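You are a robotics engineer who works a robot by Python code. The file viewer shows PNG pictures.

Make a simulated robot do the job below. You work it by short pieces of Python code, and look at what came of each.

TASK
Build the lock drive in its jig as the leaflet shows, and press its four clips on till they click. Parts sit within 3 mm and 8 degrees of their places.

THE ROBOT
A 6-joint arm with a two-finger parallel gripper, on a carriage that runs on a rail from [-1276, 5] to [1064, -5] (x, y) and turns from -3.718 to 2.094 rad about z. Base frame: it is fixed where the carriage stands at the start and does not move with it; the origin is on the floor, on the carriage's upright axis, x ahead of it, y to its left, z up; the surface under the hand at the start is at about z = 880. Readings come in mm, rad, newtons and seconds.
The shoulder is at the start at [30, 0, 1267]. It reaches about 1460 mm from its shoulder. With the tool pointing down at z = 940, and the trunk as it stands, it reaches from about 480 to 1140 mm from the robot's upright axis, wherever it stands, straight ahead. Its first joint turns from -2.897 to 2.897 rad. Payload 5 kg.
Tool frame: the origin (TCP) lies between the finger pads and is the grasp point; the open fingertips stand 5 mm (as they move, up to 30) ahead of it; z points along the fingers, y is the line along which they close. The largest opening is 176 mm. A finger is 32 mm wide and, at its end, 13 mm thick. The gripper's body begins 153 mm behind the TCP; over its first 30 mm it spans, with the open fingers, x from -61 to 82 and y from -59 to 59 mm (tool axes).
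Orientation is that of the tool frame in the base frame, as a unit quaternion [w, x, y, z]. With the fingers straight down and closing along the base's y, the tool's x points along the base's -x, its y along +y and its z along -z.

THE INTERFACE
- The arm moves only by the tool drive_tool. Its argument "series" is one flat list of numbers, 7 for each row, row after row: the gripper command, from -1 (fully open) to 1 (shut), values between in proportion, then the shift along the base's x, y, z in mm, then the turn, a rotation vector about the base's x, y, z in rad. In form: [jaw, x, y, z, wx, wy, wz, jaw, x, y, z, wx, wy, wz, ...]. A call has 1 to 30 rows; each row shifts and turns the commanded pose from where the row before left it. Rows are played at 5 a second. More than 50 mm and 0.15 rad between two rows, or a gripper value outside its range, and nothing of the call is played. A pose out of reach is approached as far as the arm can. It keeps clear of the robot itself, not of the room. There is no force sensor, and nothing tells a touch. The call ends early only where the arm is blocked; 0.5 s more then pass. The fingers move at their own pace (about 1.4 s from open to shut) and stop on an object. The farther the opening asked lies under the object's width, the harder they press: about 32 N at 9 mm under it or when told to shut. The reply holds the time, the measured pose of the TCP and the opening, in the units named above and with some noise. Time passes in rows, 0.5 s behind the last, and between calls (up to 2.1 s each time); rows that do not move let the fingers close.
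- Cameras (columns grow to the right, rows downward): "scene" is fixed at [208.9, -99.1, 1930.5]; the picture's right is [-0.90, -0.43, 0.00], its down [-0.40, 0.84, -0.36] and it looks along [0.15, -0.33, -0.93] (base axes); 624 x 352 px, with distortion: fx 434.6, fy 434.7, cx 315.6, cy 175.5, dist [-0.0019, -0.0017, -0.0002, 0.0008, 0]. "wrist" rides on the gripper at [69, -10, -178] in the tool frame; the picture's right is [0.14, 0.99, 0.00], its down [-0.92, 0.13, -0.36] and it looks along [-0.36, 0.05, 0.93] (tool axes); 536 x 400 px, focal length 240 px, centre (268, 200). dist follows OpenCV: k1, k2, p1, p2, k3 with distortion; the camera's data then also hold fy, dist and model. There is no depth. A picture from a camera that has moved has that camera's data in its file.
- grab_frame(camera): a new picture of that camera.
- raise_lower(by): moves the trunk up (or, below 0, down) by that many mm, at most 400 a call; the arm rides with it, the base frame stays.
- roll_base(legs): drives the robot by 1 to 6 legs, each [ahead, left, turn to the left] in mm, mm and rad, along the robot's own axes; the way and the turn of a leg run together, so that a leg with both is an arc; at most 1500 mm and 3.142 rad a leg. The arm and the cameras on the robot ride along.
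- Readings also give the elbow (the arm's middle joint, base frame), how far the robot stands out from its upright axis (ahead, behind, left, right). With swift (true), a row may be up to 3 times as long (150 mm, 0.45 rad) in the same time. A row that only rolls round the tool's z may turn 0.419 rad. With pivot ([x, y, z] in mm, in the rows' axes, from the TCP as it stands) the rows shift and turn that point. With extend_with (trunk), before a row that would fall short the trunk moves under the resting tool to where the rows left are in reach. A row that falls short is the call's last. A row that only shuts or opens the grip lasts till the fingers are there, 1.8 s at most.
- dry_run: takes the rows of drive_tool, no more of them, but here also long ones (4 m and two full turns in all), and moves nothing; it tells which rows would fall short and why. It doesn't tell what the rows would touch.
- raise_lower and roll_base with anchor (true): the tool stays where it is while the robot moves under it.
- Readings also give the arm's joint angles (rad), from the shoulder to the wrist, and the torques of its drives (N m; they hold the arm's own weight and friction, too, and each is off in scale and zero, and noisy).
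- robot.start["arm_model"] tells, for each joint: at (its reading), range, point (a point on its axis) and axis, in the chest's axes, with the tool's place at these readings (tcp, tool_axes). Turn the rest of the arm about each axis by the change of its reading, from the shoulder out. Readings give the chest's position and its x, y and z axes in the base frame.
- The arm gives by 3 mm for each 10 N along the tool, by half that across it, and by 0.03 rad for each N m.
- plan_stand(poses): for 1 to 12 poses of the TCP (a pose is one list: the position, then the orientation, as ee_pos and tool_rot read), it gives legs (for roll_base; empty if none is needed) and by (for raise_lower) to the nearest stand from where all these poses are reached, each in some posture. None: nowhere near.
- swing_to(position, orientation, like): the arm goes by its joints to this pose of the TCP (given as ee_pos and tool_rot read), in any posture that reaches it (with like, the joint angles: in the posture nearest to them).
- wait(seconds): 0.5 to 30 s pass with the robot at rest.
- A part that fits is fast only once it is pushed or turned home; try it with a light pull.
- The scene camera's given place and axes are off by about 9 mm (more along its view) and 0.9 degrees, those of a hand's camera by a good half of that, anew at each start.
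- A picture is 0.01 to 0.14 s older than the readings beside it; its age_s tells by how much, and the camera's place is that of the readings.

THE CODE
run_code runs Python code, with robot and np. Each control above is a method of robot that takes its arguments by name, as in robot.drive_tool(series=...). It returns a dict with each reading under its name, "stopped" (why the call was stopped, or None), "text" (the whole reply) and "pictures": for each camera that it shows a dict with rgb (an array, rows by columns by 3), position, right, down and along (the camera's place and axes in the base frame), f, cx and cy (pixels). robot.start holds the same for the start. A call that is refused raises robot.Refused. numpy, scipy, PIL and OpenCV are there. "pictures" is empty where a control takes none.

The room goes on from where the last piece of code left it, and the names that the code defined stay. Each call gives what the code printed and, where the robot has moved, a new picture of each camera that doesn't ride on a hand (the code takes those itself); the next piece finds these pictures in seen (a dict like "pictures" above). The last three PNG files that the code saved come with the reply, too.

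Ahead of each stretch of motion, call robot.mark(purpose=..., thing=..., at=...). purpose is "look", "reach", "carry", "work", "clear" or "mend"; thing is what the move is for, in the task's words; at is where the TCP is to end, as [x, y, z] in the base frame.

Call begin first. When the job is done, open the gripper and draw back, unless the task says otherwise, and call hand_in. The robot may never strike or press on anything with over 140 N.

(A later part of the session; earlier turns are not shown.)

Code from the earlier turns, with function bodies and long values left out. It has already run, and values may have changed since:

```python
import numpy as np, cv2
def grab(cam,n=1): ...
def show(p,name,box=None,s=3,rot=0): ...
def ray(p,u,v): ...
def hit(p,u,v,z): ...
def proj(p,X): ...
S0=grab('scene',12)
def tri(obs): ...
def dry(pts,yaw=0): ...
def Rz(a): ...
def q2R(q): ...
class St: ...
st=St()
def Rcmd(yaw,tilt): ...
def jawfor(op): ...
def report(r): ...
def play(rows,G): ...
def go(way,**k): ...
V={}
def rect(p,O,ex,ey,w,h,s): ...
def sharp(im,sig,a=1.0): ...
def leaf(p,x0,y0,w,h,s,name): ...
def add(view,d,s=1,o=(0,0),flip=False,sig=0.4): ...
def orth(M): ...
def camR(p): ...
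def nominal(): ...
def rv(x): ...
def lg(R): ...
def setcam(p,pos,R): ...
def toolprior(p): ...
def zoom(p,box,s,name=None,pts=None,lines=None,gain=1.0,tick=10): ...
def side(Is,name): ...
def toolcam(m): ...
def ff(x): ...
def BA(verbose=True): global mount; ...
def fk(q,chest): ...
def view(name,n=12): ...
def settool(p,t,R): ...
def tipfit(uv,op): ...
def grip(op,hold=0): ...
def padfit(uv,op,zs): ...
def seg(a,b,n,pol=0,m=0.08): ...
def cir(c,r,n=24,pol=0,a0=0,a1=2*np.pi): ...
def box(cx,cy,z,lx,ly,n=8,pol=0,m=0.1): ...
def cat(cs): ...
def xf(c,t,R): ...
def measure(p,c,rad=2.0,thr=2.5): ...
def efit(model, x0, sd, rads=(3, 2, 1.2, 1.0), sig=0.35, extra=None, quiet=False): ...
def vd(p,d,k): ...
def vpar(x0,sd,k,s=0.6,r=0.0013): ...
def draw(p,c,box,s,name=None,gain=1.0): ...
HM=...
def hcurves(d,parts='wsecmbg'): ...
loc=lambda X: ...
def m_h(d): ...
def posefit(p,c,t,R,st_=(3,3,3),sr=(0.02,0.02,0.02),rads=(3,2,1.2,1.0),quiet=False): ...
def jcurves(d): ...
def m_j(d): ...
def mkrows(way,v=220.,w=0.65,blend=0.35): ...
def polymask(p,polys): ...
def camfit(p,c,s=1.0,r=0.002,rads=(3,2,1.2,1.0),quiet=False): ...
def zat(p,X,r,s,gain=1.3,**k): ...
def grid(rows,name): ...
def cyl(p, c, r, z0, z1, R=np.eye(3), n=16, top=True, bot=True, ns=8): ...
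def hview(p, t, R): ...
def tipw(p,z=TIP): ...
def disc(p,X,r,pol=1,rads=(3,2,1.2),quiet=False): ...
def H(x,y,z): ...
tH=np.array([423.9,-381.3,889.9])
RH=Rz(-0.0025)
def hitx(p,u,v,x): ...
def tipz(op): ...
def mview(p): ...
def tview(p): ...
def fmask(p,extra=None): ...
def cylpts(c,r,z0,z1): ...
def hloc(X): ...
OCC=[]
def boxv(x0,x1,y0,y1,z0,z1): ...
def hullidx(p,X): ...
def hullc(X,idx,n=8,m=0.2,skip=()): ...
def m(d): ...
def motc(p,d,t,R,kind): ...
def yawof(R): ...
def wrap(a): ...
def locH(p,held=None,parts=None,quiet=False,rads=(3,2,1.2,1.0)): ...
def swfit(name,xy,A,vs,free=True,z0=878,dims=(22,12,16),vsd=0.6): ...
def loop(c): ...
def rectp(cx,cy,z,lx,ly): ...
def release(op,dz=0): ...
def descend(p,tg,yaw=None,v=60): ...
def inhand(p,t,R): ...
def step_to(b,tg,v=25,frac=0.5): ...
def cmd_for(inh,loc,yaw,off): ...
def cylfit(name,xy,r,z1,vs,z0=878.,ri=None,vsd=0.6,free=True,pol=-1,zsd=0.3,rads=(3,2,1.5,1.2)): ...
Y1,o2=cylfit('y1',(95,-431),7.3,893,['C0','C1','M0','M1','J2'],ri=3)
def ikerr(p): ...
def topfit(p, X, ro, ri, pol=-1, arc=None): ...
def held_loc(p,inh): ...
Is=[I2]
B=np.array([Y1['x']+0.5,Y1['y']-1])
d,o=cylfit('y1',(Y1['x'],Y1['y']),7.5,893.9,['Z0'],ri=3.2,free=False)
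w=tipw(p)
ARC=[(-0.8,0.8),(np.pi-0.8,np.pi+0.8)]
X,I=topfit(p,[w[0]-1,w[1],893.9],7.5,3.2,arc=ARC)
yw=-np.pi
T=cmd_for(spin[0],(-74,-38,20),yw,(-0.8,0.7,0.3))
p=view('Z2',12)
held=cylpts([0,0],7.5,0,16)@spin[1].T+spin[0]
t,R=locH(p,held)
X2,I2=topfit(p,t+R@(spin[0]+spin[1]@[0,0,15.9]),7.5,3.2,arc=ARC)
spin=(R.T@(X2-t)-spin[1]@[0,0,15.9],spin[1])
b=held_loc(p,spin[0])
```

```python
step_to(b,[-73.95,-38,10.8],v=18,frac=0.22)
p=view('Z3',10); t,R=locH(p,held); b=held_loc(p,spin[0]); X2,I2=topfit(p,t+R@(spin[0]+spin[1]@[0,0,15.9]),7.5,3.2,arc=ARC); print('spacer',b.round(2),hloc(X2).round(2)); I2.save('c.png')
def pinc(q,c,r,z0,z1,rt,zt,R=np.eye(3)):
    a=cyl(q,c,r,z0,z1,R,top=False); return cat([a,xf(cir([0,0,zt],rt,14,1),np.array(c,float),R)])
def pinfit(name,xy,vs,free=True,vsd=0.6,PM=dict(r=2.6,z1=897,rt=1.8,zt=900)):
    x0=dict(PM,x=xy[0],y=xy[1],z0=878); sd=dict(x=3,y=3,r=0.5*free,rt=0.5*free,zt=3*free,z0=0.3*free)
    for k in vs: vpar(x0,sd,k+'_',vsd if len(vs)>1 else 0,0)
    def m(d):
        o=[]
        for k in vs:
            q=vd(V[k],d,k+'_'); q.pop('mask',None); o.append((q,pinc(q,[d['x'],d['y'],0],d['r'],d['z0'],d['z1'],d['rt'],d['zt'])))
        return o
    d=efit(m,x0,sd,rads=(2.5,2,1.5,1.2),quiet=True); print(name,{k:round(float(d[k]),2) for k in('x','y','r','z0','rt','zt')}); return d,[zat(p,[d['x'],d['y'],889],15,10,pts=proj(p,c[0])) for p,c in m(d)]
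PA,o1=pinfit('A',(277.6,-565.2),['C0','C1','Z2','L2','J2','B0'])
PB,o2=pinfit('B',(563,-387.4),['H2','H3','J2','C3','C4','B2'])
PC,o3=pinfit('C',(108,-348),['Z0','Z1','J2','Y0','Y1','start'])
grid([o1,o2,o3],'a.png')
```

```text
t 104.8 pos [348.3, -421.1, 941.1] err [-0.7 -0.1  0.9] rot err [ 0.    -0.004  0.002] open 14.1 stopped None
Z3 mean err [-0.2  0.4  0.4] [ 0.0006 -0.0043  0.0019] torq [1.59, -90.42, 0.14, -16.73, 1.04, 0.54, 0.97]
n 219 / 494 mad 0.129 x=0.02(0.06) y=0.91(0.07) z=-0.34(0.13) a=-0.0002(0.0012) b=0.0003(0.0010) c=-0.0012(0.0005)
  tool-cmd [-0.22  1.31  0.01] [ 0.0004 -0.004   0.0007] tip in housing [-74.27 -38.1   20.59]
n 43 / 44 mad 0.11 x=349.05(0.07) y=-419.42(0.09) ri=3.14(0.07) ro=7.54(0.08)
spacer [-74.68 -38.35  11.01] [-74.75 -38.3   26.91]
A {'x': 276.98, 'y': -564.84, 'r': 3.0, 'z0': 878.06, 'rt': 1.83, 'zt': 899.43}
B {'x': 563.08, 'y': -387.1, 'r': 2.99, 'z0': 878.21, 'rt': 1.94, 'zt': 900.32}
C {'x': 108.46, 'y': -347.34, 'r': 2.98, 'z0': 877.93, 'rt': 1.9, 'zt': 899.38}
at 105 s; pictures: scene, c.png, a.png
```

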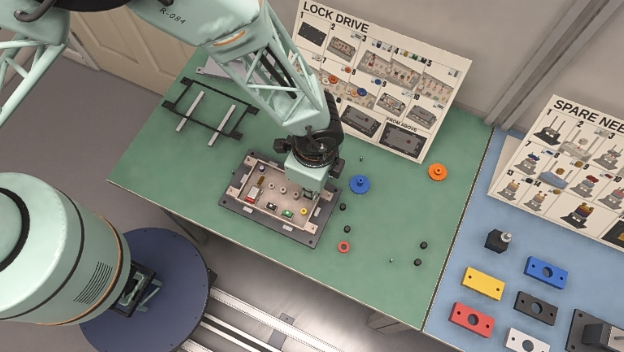

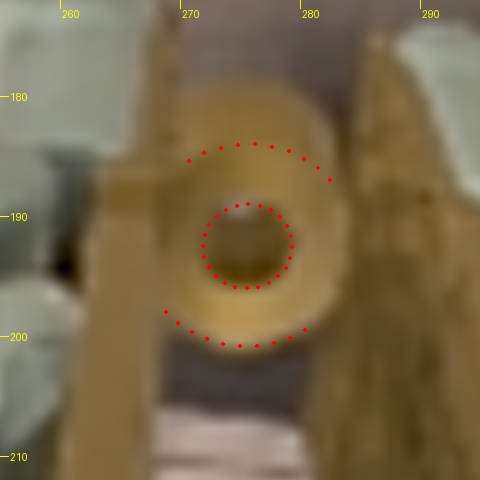

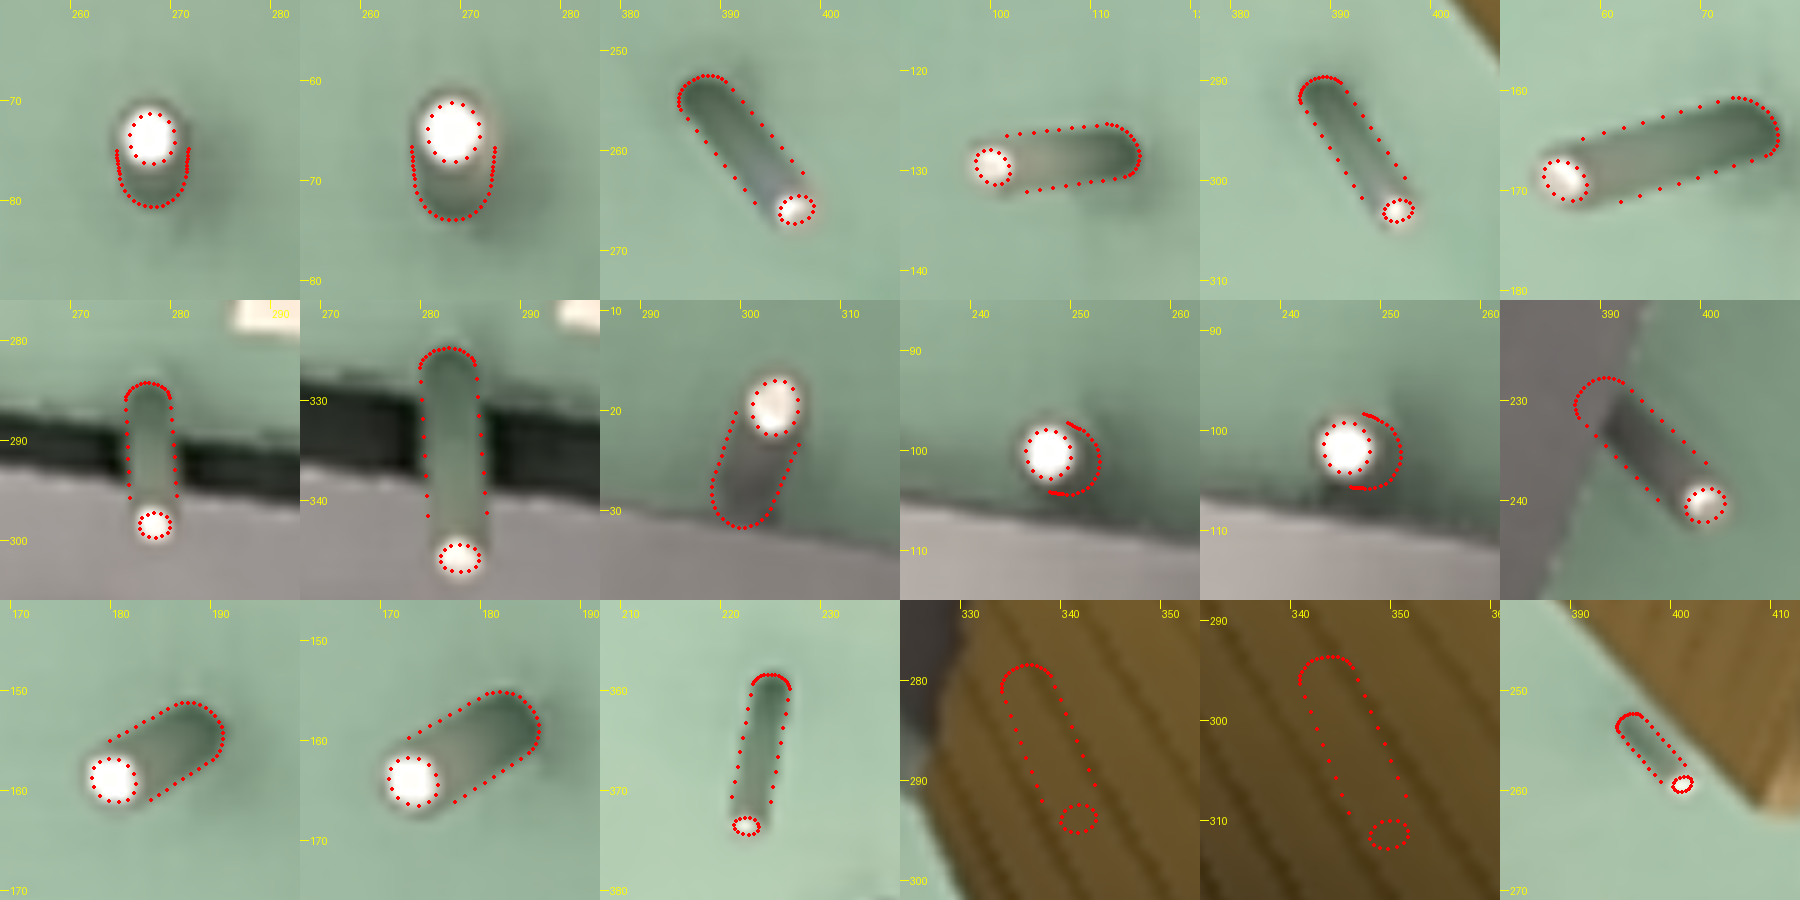

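```python
Is=[]
for k in('Z2','Z3','Y3','G2','B3'):
    p=V[k]; q=dict(p); q.pop('mask',None); row=[]
    for s in'123':
        c=H(HM['s'+s+'x'],-12,HM['s'+s+'z'])
        if p['mask'][int(proj(p,c)[1]),int(proj(p,c)[0])]: continue
        d=efit(lambda d:[(q,cat([cir([d['x'],d['y'],c[2]],d['r'],30,-1),cir([d['x'],d['y'],c[2]],d['R'],30,1)]))],dict(x=c[0],y=c[1],r=3.1,R=7.8),dict(x=1,y=1,r=1,R=1),rads=(1.5,1.2),quiet=True)
        print(k,s,hloc(np.array([d['x'],d['y'],c[2]])).round(2),round(d['r'],2),round(d['R'],2))
        row.append(zat(p,c,14,20,gain=1.0))
    Is.append(row)
grid([Is[1],Is[2],Is[3]+Is[4]],'a.png')
```

```text
Z2 1 [ 29.96 -12.07  11.3 ] 3.18 7.78
Z2 2 [ -3.   -12.05  19.7 ] 3.17 7.77
Z2 3 [-38.98 -12.    28.2 ] 3.21 7.87
Z3 1 [ 30.01 -12.03  11.3 ] 3.19 7.79
Z3 2 [ -2.98 -12.    19.7 ] 3.21 7.82
Z3 3 [-39.02 -12.02  28.2 ] 3.16 7.77
Y3 1 [ 30.02 -12.05  11.3 ] 3.17 7.82
Y3 2 [ -2.95 -12.08  19.7 ] 3.15 7.83
Y3 3 [-38.96 -12.02  28.2 ] 3.16 7.84
G2 3 [-39.04 -12.1   28.2 ] 3.1 7.76
at 105 s; pictures: a.png
```

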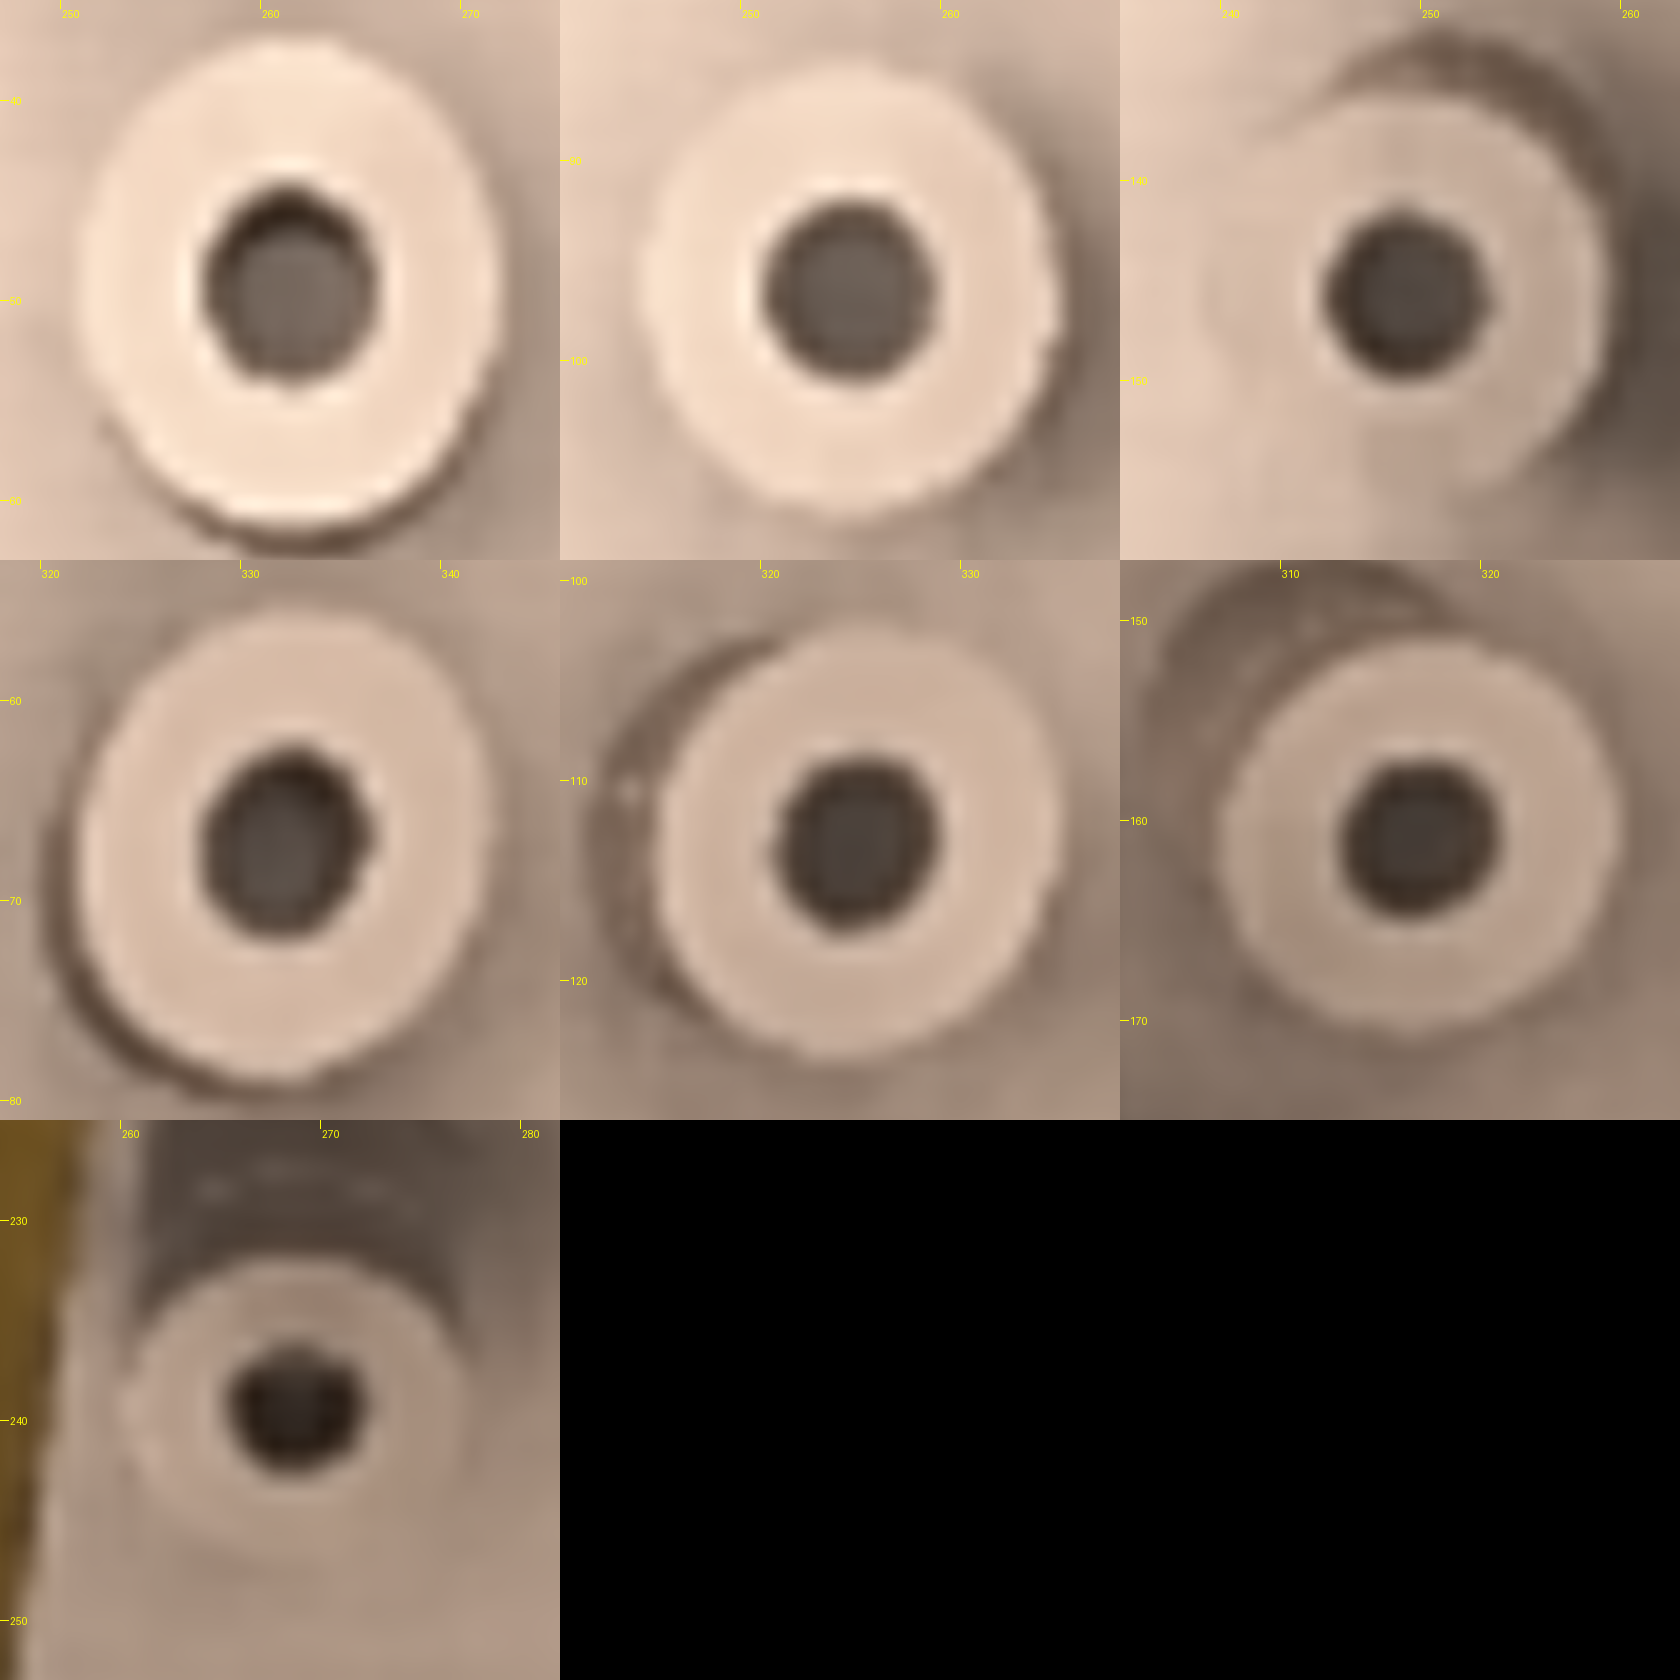

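```python
HM['sr']=3.15; HM['sR']=7.8; HC=hcurves(HM)
def go(way,trim=None,**k):
    rows,G=mkrows(way,**k)
    if trim is not None:
        n=len(rows); idx=range(2,n-3)
        for i in idx: rows[i][4:7]=list(lg(rv(np.array(trim)/len(idx))@rv(rows[i][4:7])))
    return play(rows,G)
robot.mark(purpose='clear',thing='second yellow spacer',at=[349,-421,975])
release(23)
OCC.append(cylpts(H(-74,-38,0),7.6,894,910))
B=np.array([PA['x']-3,PA['y']-0.8]); robot.mark(purpose='reach',thing='first shaft',at=[B[0],B[1],920])
r=go([(st.p+[0,0,14],None,None,dict(v=80)),(st.p+[0,-3,36],None,None),((B[0]+5,B[1]+12,974),-np.pi,16),((B[0],B[1],962),None,None),((B[0],B[1],940),None,None,dict(v=60))],trim=[-0.003,0.003,-0.002])
p=view('P0',12); zoom(p,(130,0,420,300),5,'a.png')
PM=dict(r=3.0,z1=897,rt=1.9,zt=899.7)
d,o=pinfit('A',(PA['x'],PA['y']),['P0'],free=False,PM=PM); o[0].save('c.png'); print(tipw(p))
zat(grab('scene',6)|{k:S0[k] for k in('position','right','down','along')},tH,60,10,name='b.png')
```

```text
t 105.3 pos [348.1, -421.1, 941.5] err [-0.9 -0.1  1.3] rot err [ 0.    -0.004  0.002] open 23.0 stopped None
t 107.5 pos [272.5, -565.3, 940.3] err [-1.5  0.3  0.3] rot err [ 0.    -0.004 -0.   ] open 16.0 stopped None
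P0 mean err [-1.4  0.9  0.2] [ 0.0006 -0.0025 -0.0001] torq [1.67, -103.51, 1.16, -21.37, 0.84, 0.5, 0.9]
A {'x': 276.49, 'y': -563.78, 'r': 3.0, 'z0': 878.0, 'rt': 1.9, 'zt': 899.7}
[ 273.2561492  -564.24883273  910.55071254]
at 108 s; pictures: scene, a.png, c.png, b.png
```

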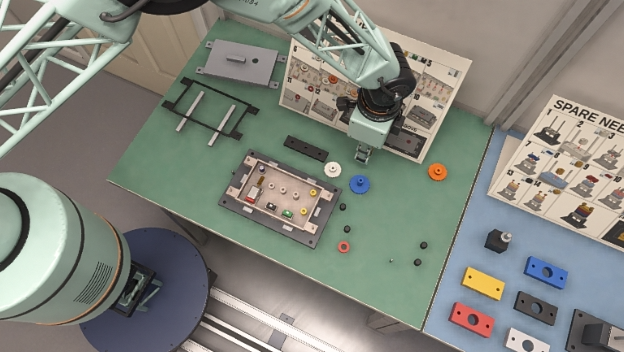

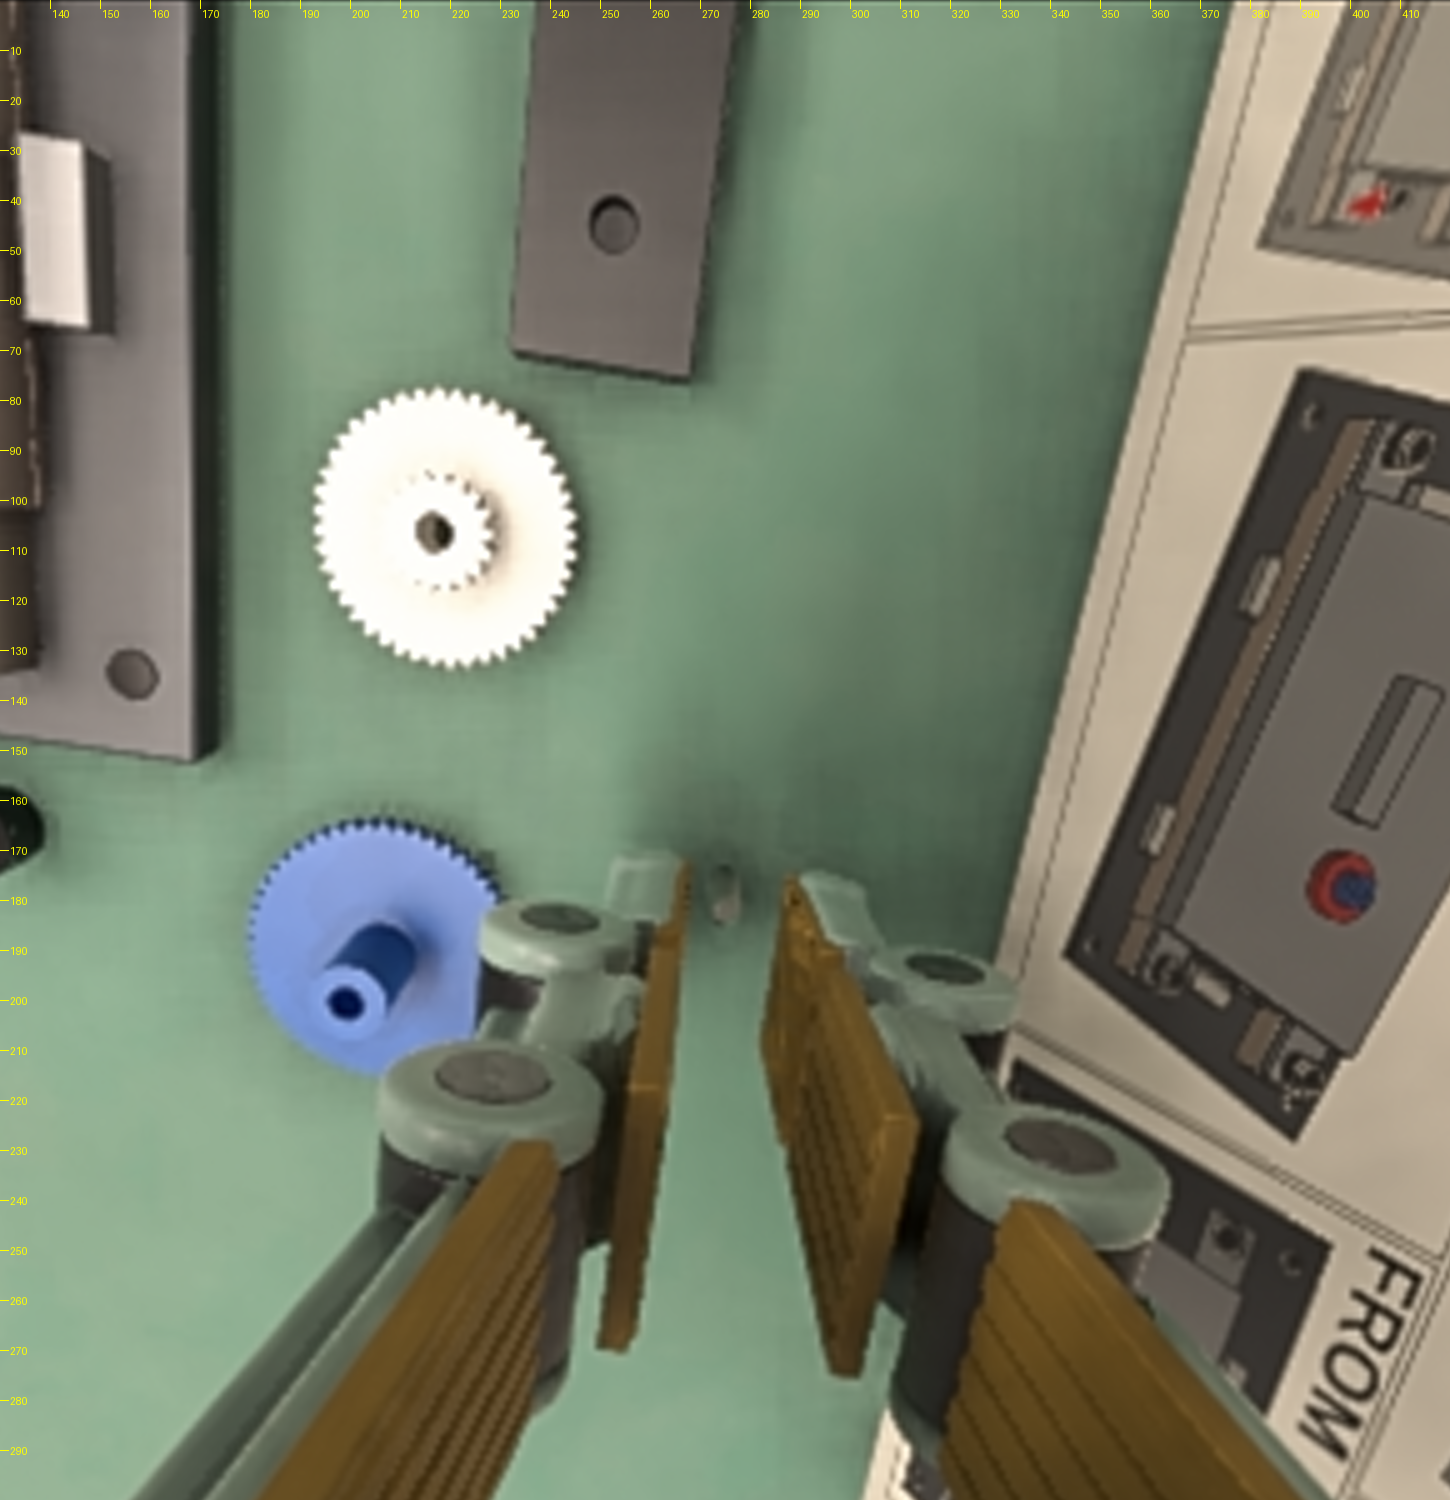

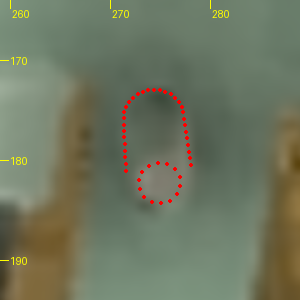

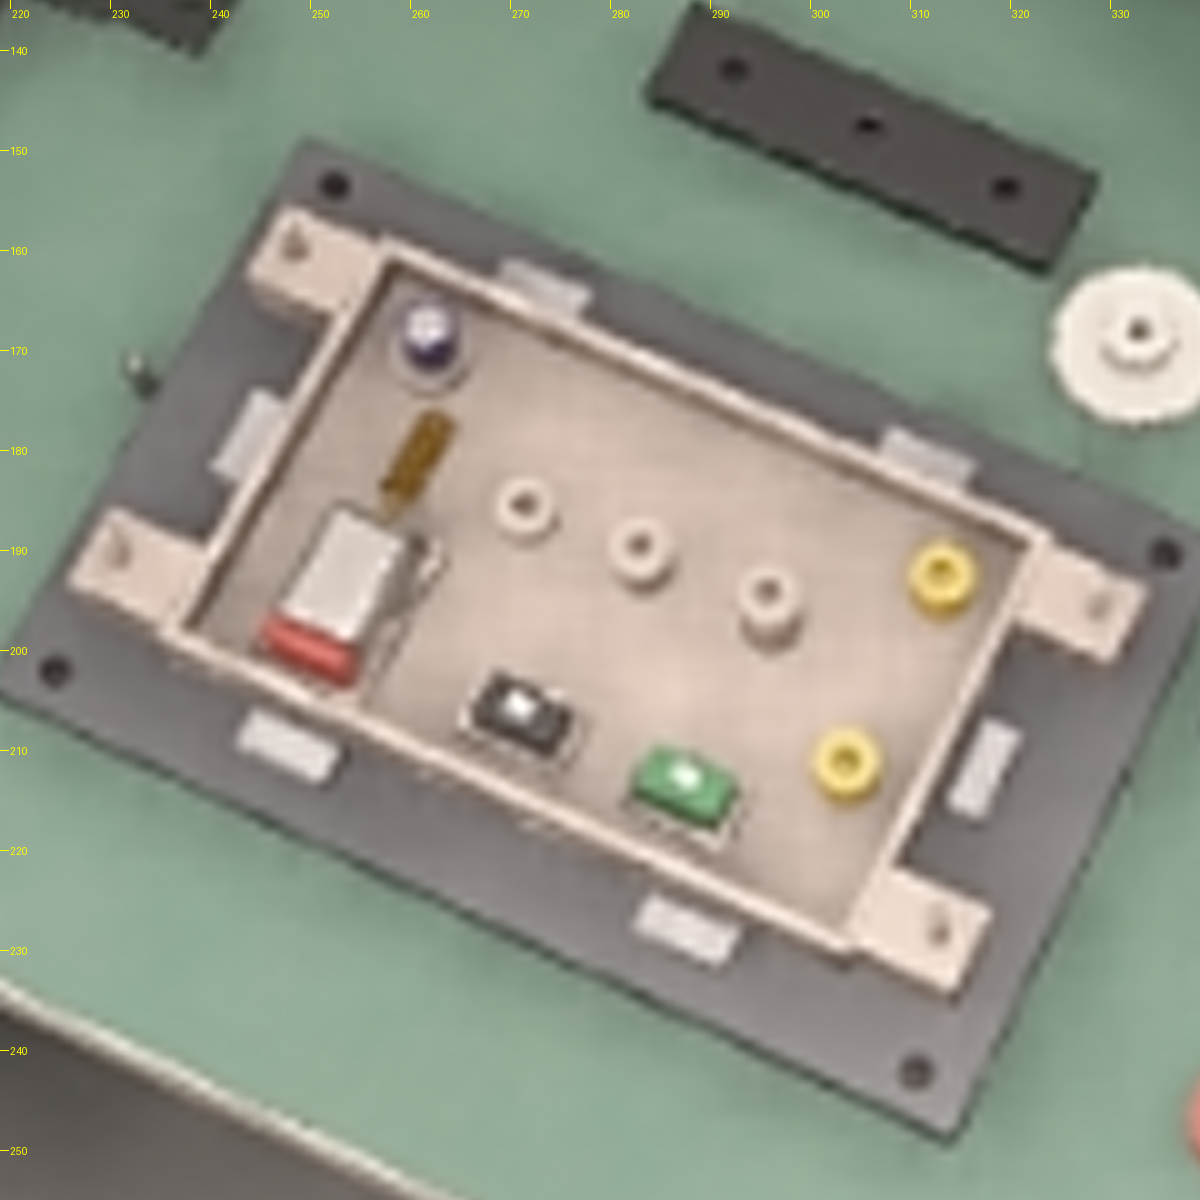

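```python
def ezoom(p,box,s,name=None,pts=None,lines=None):
    q=dict(p); sub=p['rgb'][box[1]:box[3],box[0]:box[2]]; lo,hi=np.percentile(sub,0.5),np.percentile(sub,99.5)
    q['rgb']=np.clip((p['rgb']-lo)/(hi-lo)*255,0,255); return zoom(q,box,s,name,pts=pts,lines=lines,tick=5)
descend(V['P0'],[d['x']-6,d['y'],890],v=45)
p=view('P1',40); d1,o=pinfit('A',(d['x'],d['y']),['P1'],free=False,PM=PM); print(np.array([d1['x'],d1['y'],899.7])-tipw(p))
c=pinc(p,[d1['x'],d1['y'],0],3,878,897,1.9,899.7)
side([ezoom(p,(262,165,292,200),26),ezoom(p,(262,165,292,200),26,pts=proj(p,c[0]))],'a.png')
```

```text
descend [ -2.76   0.47 -20.55] 0
t 108.7 pos [270.3, -564.7, 919.9] err [-0.9  0.5  0.5] rot err [-0.002 -0.004 -0.   ] open 16.0 stopped None
P1 mean err [-0.9  1.1  0.1] [-0.0005 -0.003  -0.0002] torq [0.88, -107.3, 1.08, -20.87, 0.98, 0.53, 0.79]
A {'x': 276.87, 'y': -563.56, 'r': 3.0, 'z0': 878.0, 'rt': 1.9, 'zt': 899.7}
[5.88234454 0.03821463 9.82638188]
at 109 s; pictures: scene, a.png
```

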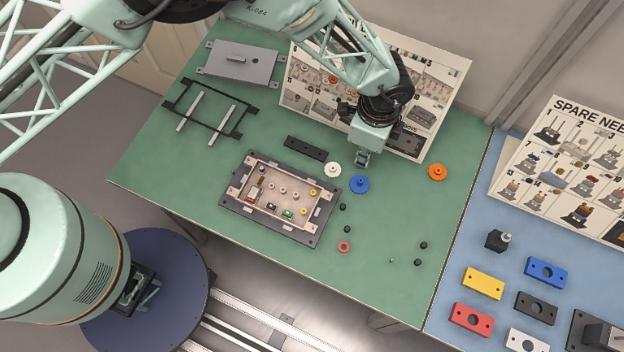

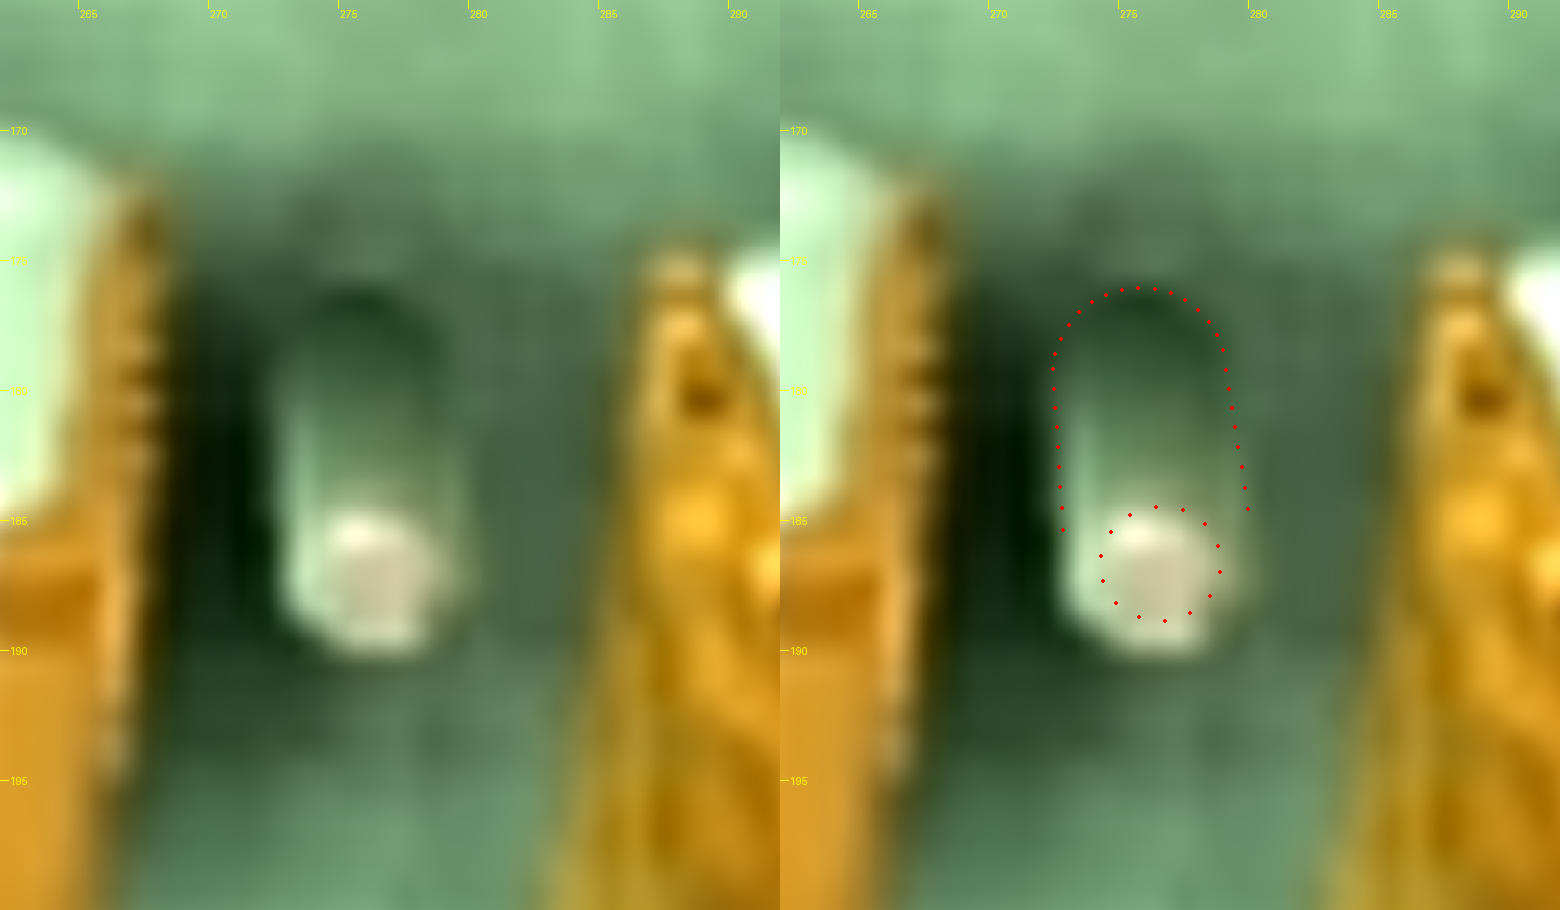

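```python
pin_in=inhand(V['P1'],[d1['x'],d1['y'],878],np.eye(3)); print(pin_in[0])
grip(0)
p=view('P2',30)
yw=-np.pi; T=cmd_for(pin_in[0],(30,-12,15.5),yw,(-1.0,0.8,0.2))
robot.mark(purpose='carry',thing='first shaft',at=list(T-[0,0,11]))
r=go([(st.p+[0,0,25],None,None,dict(v=100)),((285,-550,982),None,None),((T[0]-8,T[1]-8,982),yw,None),((T[0],T[1],970),None,None),(T,None,None,dict(v=45))])
p=view('P3',30); held=cylpts([0,0],3.2,0,22)@pin_in[1].T+pin_in[0]; t,R=locH(p,held); b=held_loc(p,pin_in[0]); print('pin bottom',b.round(2))
def pinov(p,inh):
    t,R=p['T']; c=pinc(p,t+R@inh[0],3,0,19,1.9,21.7,R@inh[1]); return proj(p,c[0])
def ring(c,r): a=np.linspace(0,2*np.pi,40); return np.array(c)+r*np.c_[np.cos(a),np.sin(a),0*a]
bx=(262,165,292,200)
side([ezoom(V['P2'],bx,16),ezoom(V['P2'],bx,16,pts=pinov(V['P2'],pin_in)),ezoom(p,bx,16),ezoom(p,bx,16,pts=pinov(p,pin_in),lines=[ring(H(30,-12,11.3),3.25),ring(H(30,-12,11.3),7.8)])],'a.png')
draw(mview(p),xf(HC,tH,RH),(130,60,420,340),5,'b.png')
```

```text
[ 6.4472243  -0.49489201 41.59092921]
t 109.2 pos [270.2, -564.7, 920.0] err [-1.   0.5  0.6] rot err [-0.002 -0.004 -0.   ] open 5.7 stopped None
P2 mean err [-1.   1.1  0.2] [-0.0005 -0.0029 -0.0001] torq [1.54, -105.84, 1.36, -22.09, 0.95, 0.48, 0.8]
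t 112.0 pos [446.4, -395.6, 947.1] err [-2.  -0.9  0.3] rot err [-0.002 -0.004 -0.   ] open 5.7 stopped None
P3 mean err [-0.8 -0.5  0.5] [-0.0005 -0.0027  0.0006] torq [0.88, -81.94, 1.65, -10.72, 0.86, 0.43, 0.8]
n 154 / 494 mad 0.105 x=0.36(0.06) y=1.06(0.08) z=-0.55(0.11) a=0.0002(0.0013) b=-0.0001(0.0009) c=-0.0003(0.0005)
  tool-cmd [-0.44  0.58 -0.06] [-0.0003 -0.0028  0.0003] tip in housing [ 24.8  -12.28  27.13]
pin bottom [ 30.68 -12.23  15.26]
at 112 s; pictures: scene, a.png, b.png
```

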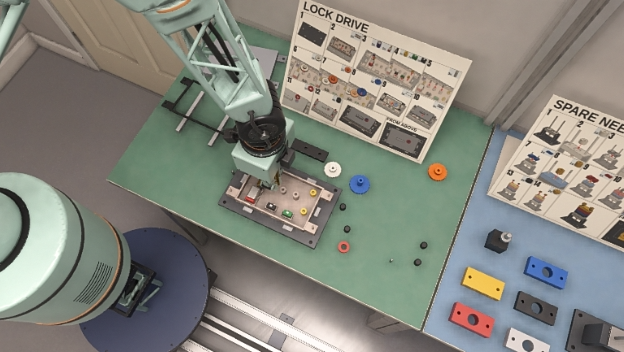

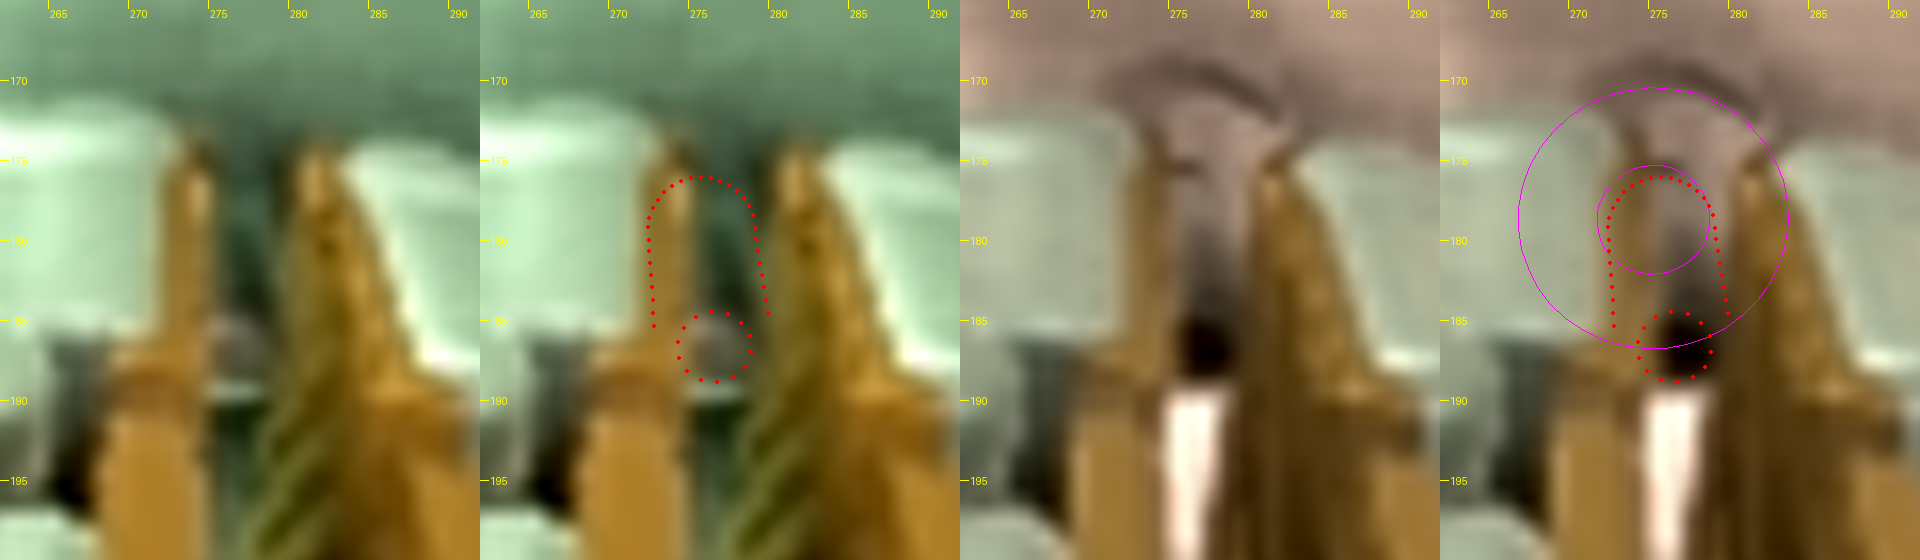

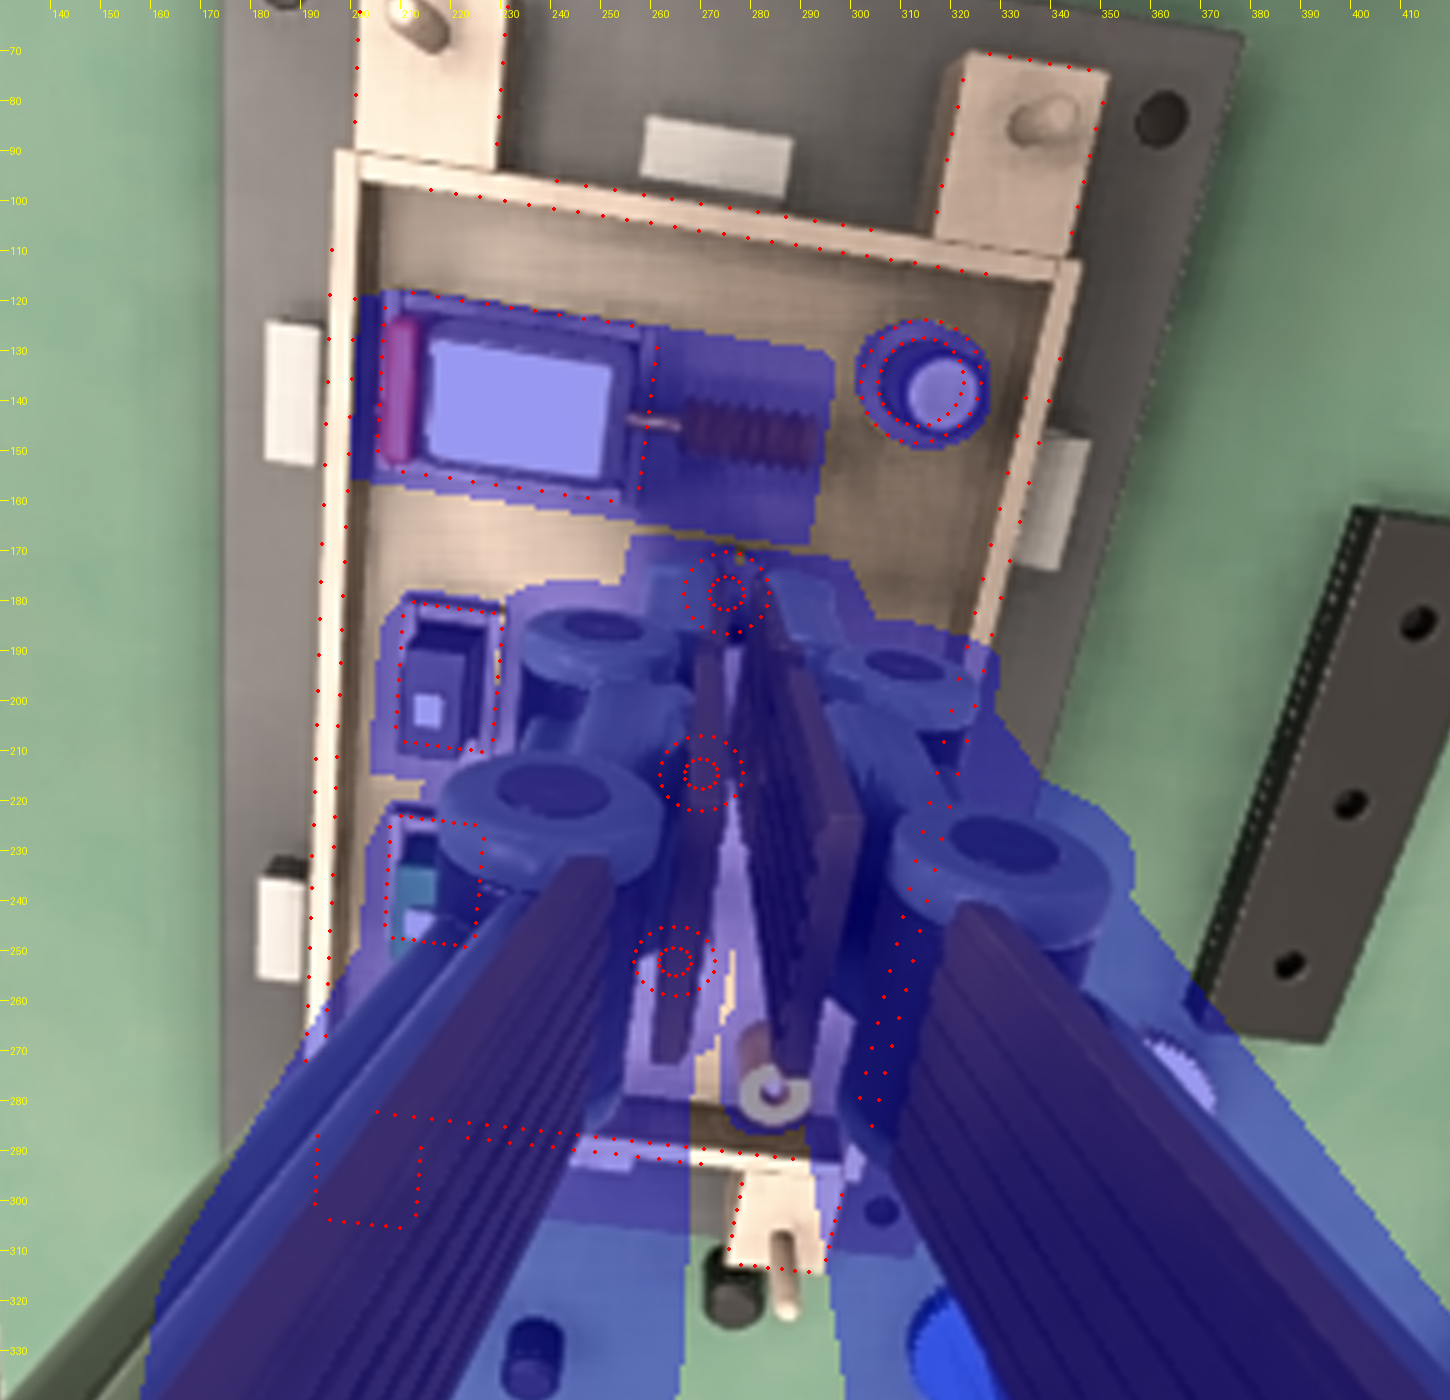

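```python
def pinlook(name,tg,inh):
    p=view(name,24); t,R=locH(p,held); b=held_loc(p,inh[0]); print('pin bottom',b.round(2),'off',(b-tg).round(2))
    return p,b,[ezoom(p,bx,16),ezoom(p,bx,16,pts=pinov(p,inh),lines=[ring(H(*tg),3.25),ring(H(*tg),7.8)])]
S1=np.array([30,-12,11.3])
step_to(b,S1-[0,0,2],v=12,frac=0.3)
p,b,Is=pinlook('P4',S1,pin_in); side(Is,'a.png')
```

```text
t 113.0 pos [445.7, -393.7, 942.2] err [-2.   0.7  1.4] rot err [-0.002 -0.002 -0.   ] open 5.7 stopped None
P4 mean err [-1.   0.7  1.9] [-0.0017 -0.0014 -0.0003] torq [1.82, -77.99, 0.45, -6.47, 0.78, 1.25, 0.8]
n 155 / 494 mad 0.125 x=0.43(0.06) y=0.44(0.07) z=-0.98(0.11) a=0.0002(0.0013) b=0.0003(0.0009) c=0.0004(0.0005)
  tool-cmd [-0.56  1.1   0.91] [-0.0015 -0.0011  0.    ] tip in housing [ 23.94 -11.58  22.14]
pin bottom [ 29.8  -11.54  10.26] off [-0.2   0.46 -1.04]
at 113 s; pictures: scene, a.png
```

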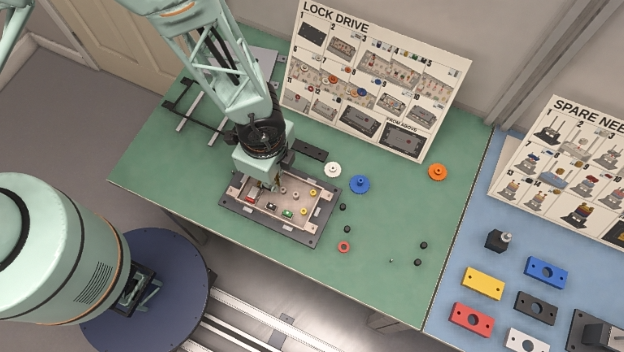

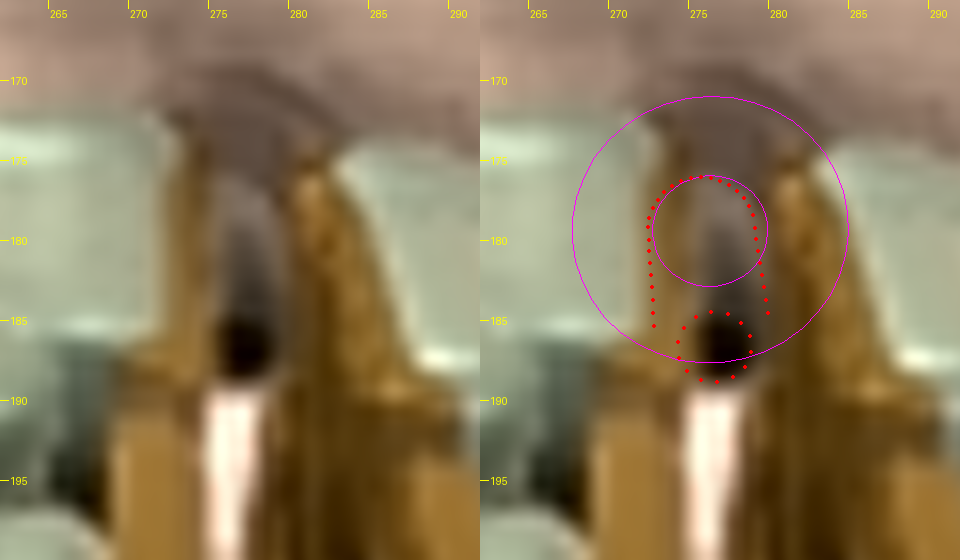

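```python
a=st.p.copy()
r=go([(a+[0.2,-0.65,0],None,None,dict(v=2.5)),(a+[0.2,-0.65,-1.5],None,None,dict(v=6))],blend=0.1)
p,b,Is=pinlook('P5',S1,pin_in); side(Is,'a.png')
```

```text
t 114.0 pos [446.4, -394.5, 938.7] err [-1.5  0.6 -0.6] rot err [ 0.002 -0.002 -0.   ] open 5.7 stopped None
P5 mean err [-0.7  1.2 -0. ] [ 0.0023 -0.0017  0.0003] torq [0.34, -82.11, 0.52, -8.92, 0.91, 1.13, 0.61]
n 157 / 494 mad 0.11 x=-0.04(0.05) y=0.11(0.07) z=0.41(0.11) a=-0.0001(0.0013) b=0.0009(0.0009) c=-0.0005(0.0005)
  tool-cmd [-0.72  1.28  0.36] [ 0.0022 -0.0008 -0.0002] tip in housing [ 23.97 -11.94  20.1 ]
pin bottom [ 29.83 -11.85   8.21] off [-0.17  0.15 -3.09]
at 114 s; pictures: scene, a.png
```

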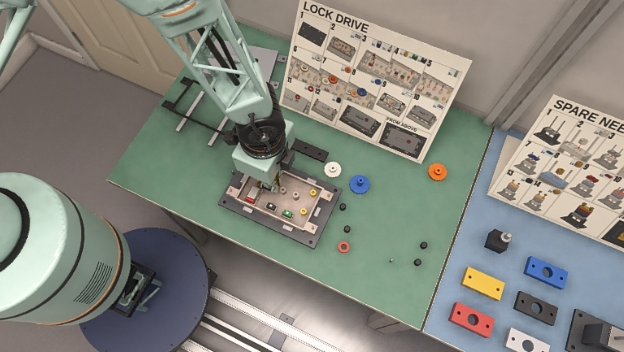

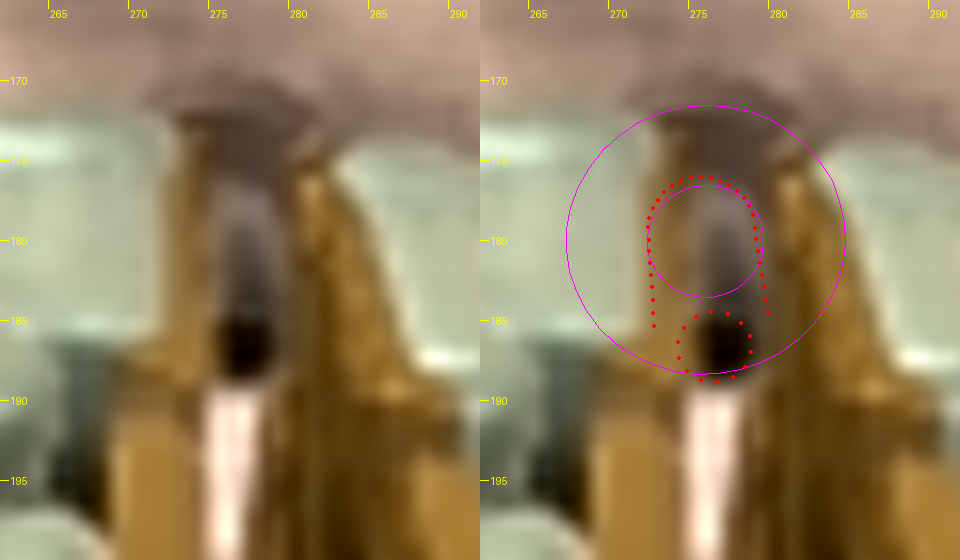

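```python
robot.mark(purpose='work',thing='first shaft',at=list(st.p-[0,0,5]))
r=go([(st.p+[0.1,-0.1,-7.2],None,None)],v=14,blend=0.15)
p,b,Is=pinlook('P6',S1,pin_in); side(Is,'a.png')
```

```text
t 114.9 pos [446.2, -393.7, 935.3] err [-1.8  1.5  3.2] rot err [ 0.    -0.004 -0.   ] open 5.7 stopped None
P6 mean err [-1.3  1.6  3.6] [-0.0001 -0.0035 -0.0005] torq [1.43, -72.73, 1.45, -6.98, 1.15, 0.65, 0.57]
n 158 / 494 mad 0.142 x=0.41(0.05) y=-0.25(0.07) z=-0.79(0.11) a=0.0001(0.0013) b=0.0002(0.0009) c=0.0006(0.0005)
  tool-cmd [-0.89  1.37  2.82] [ 0.     -0.0033  0.0002] tip in housing [ 23.98 -12.01  15.35]
pin bottom [ 29.87 -11.95   3.48] off [-0.13  0.05 -7.82]
at 115 s; pictures: scene, a.png
```

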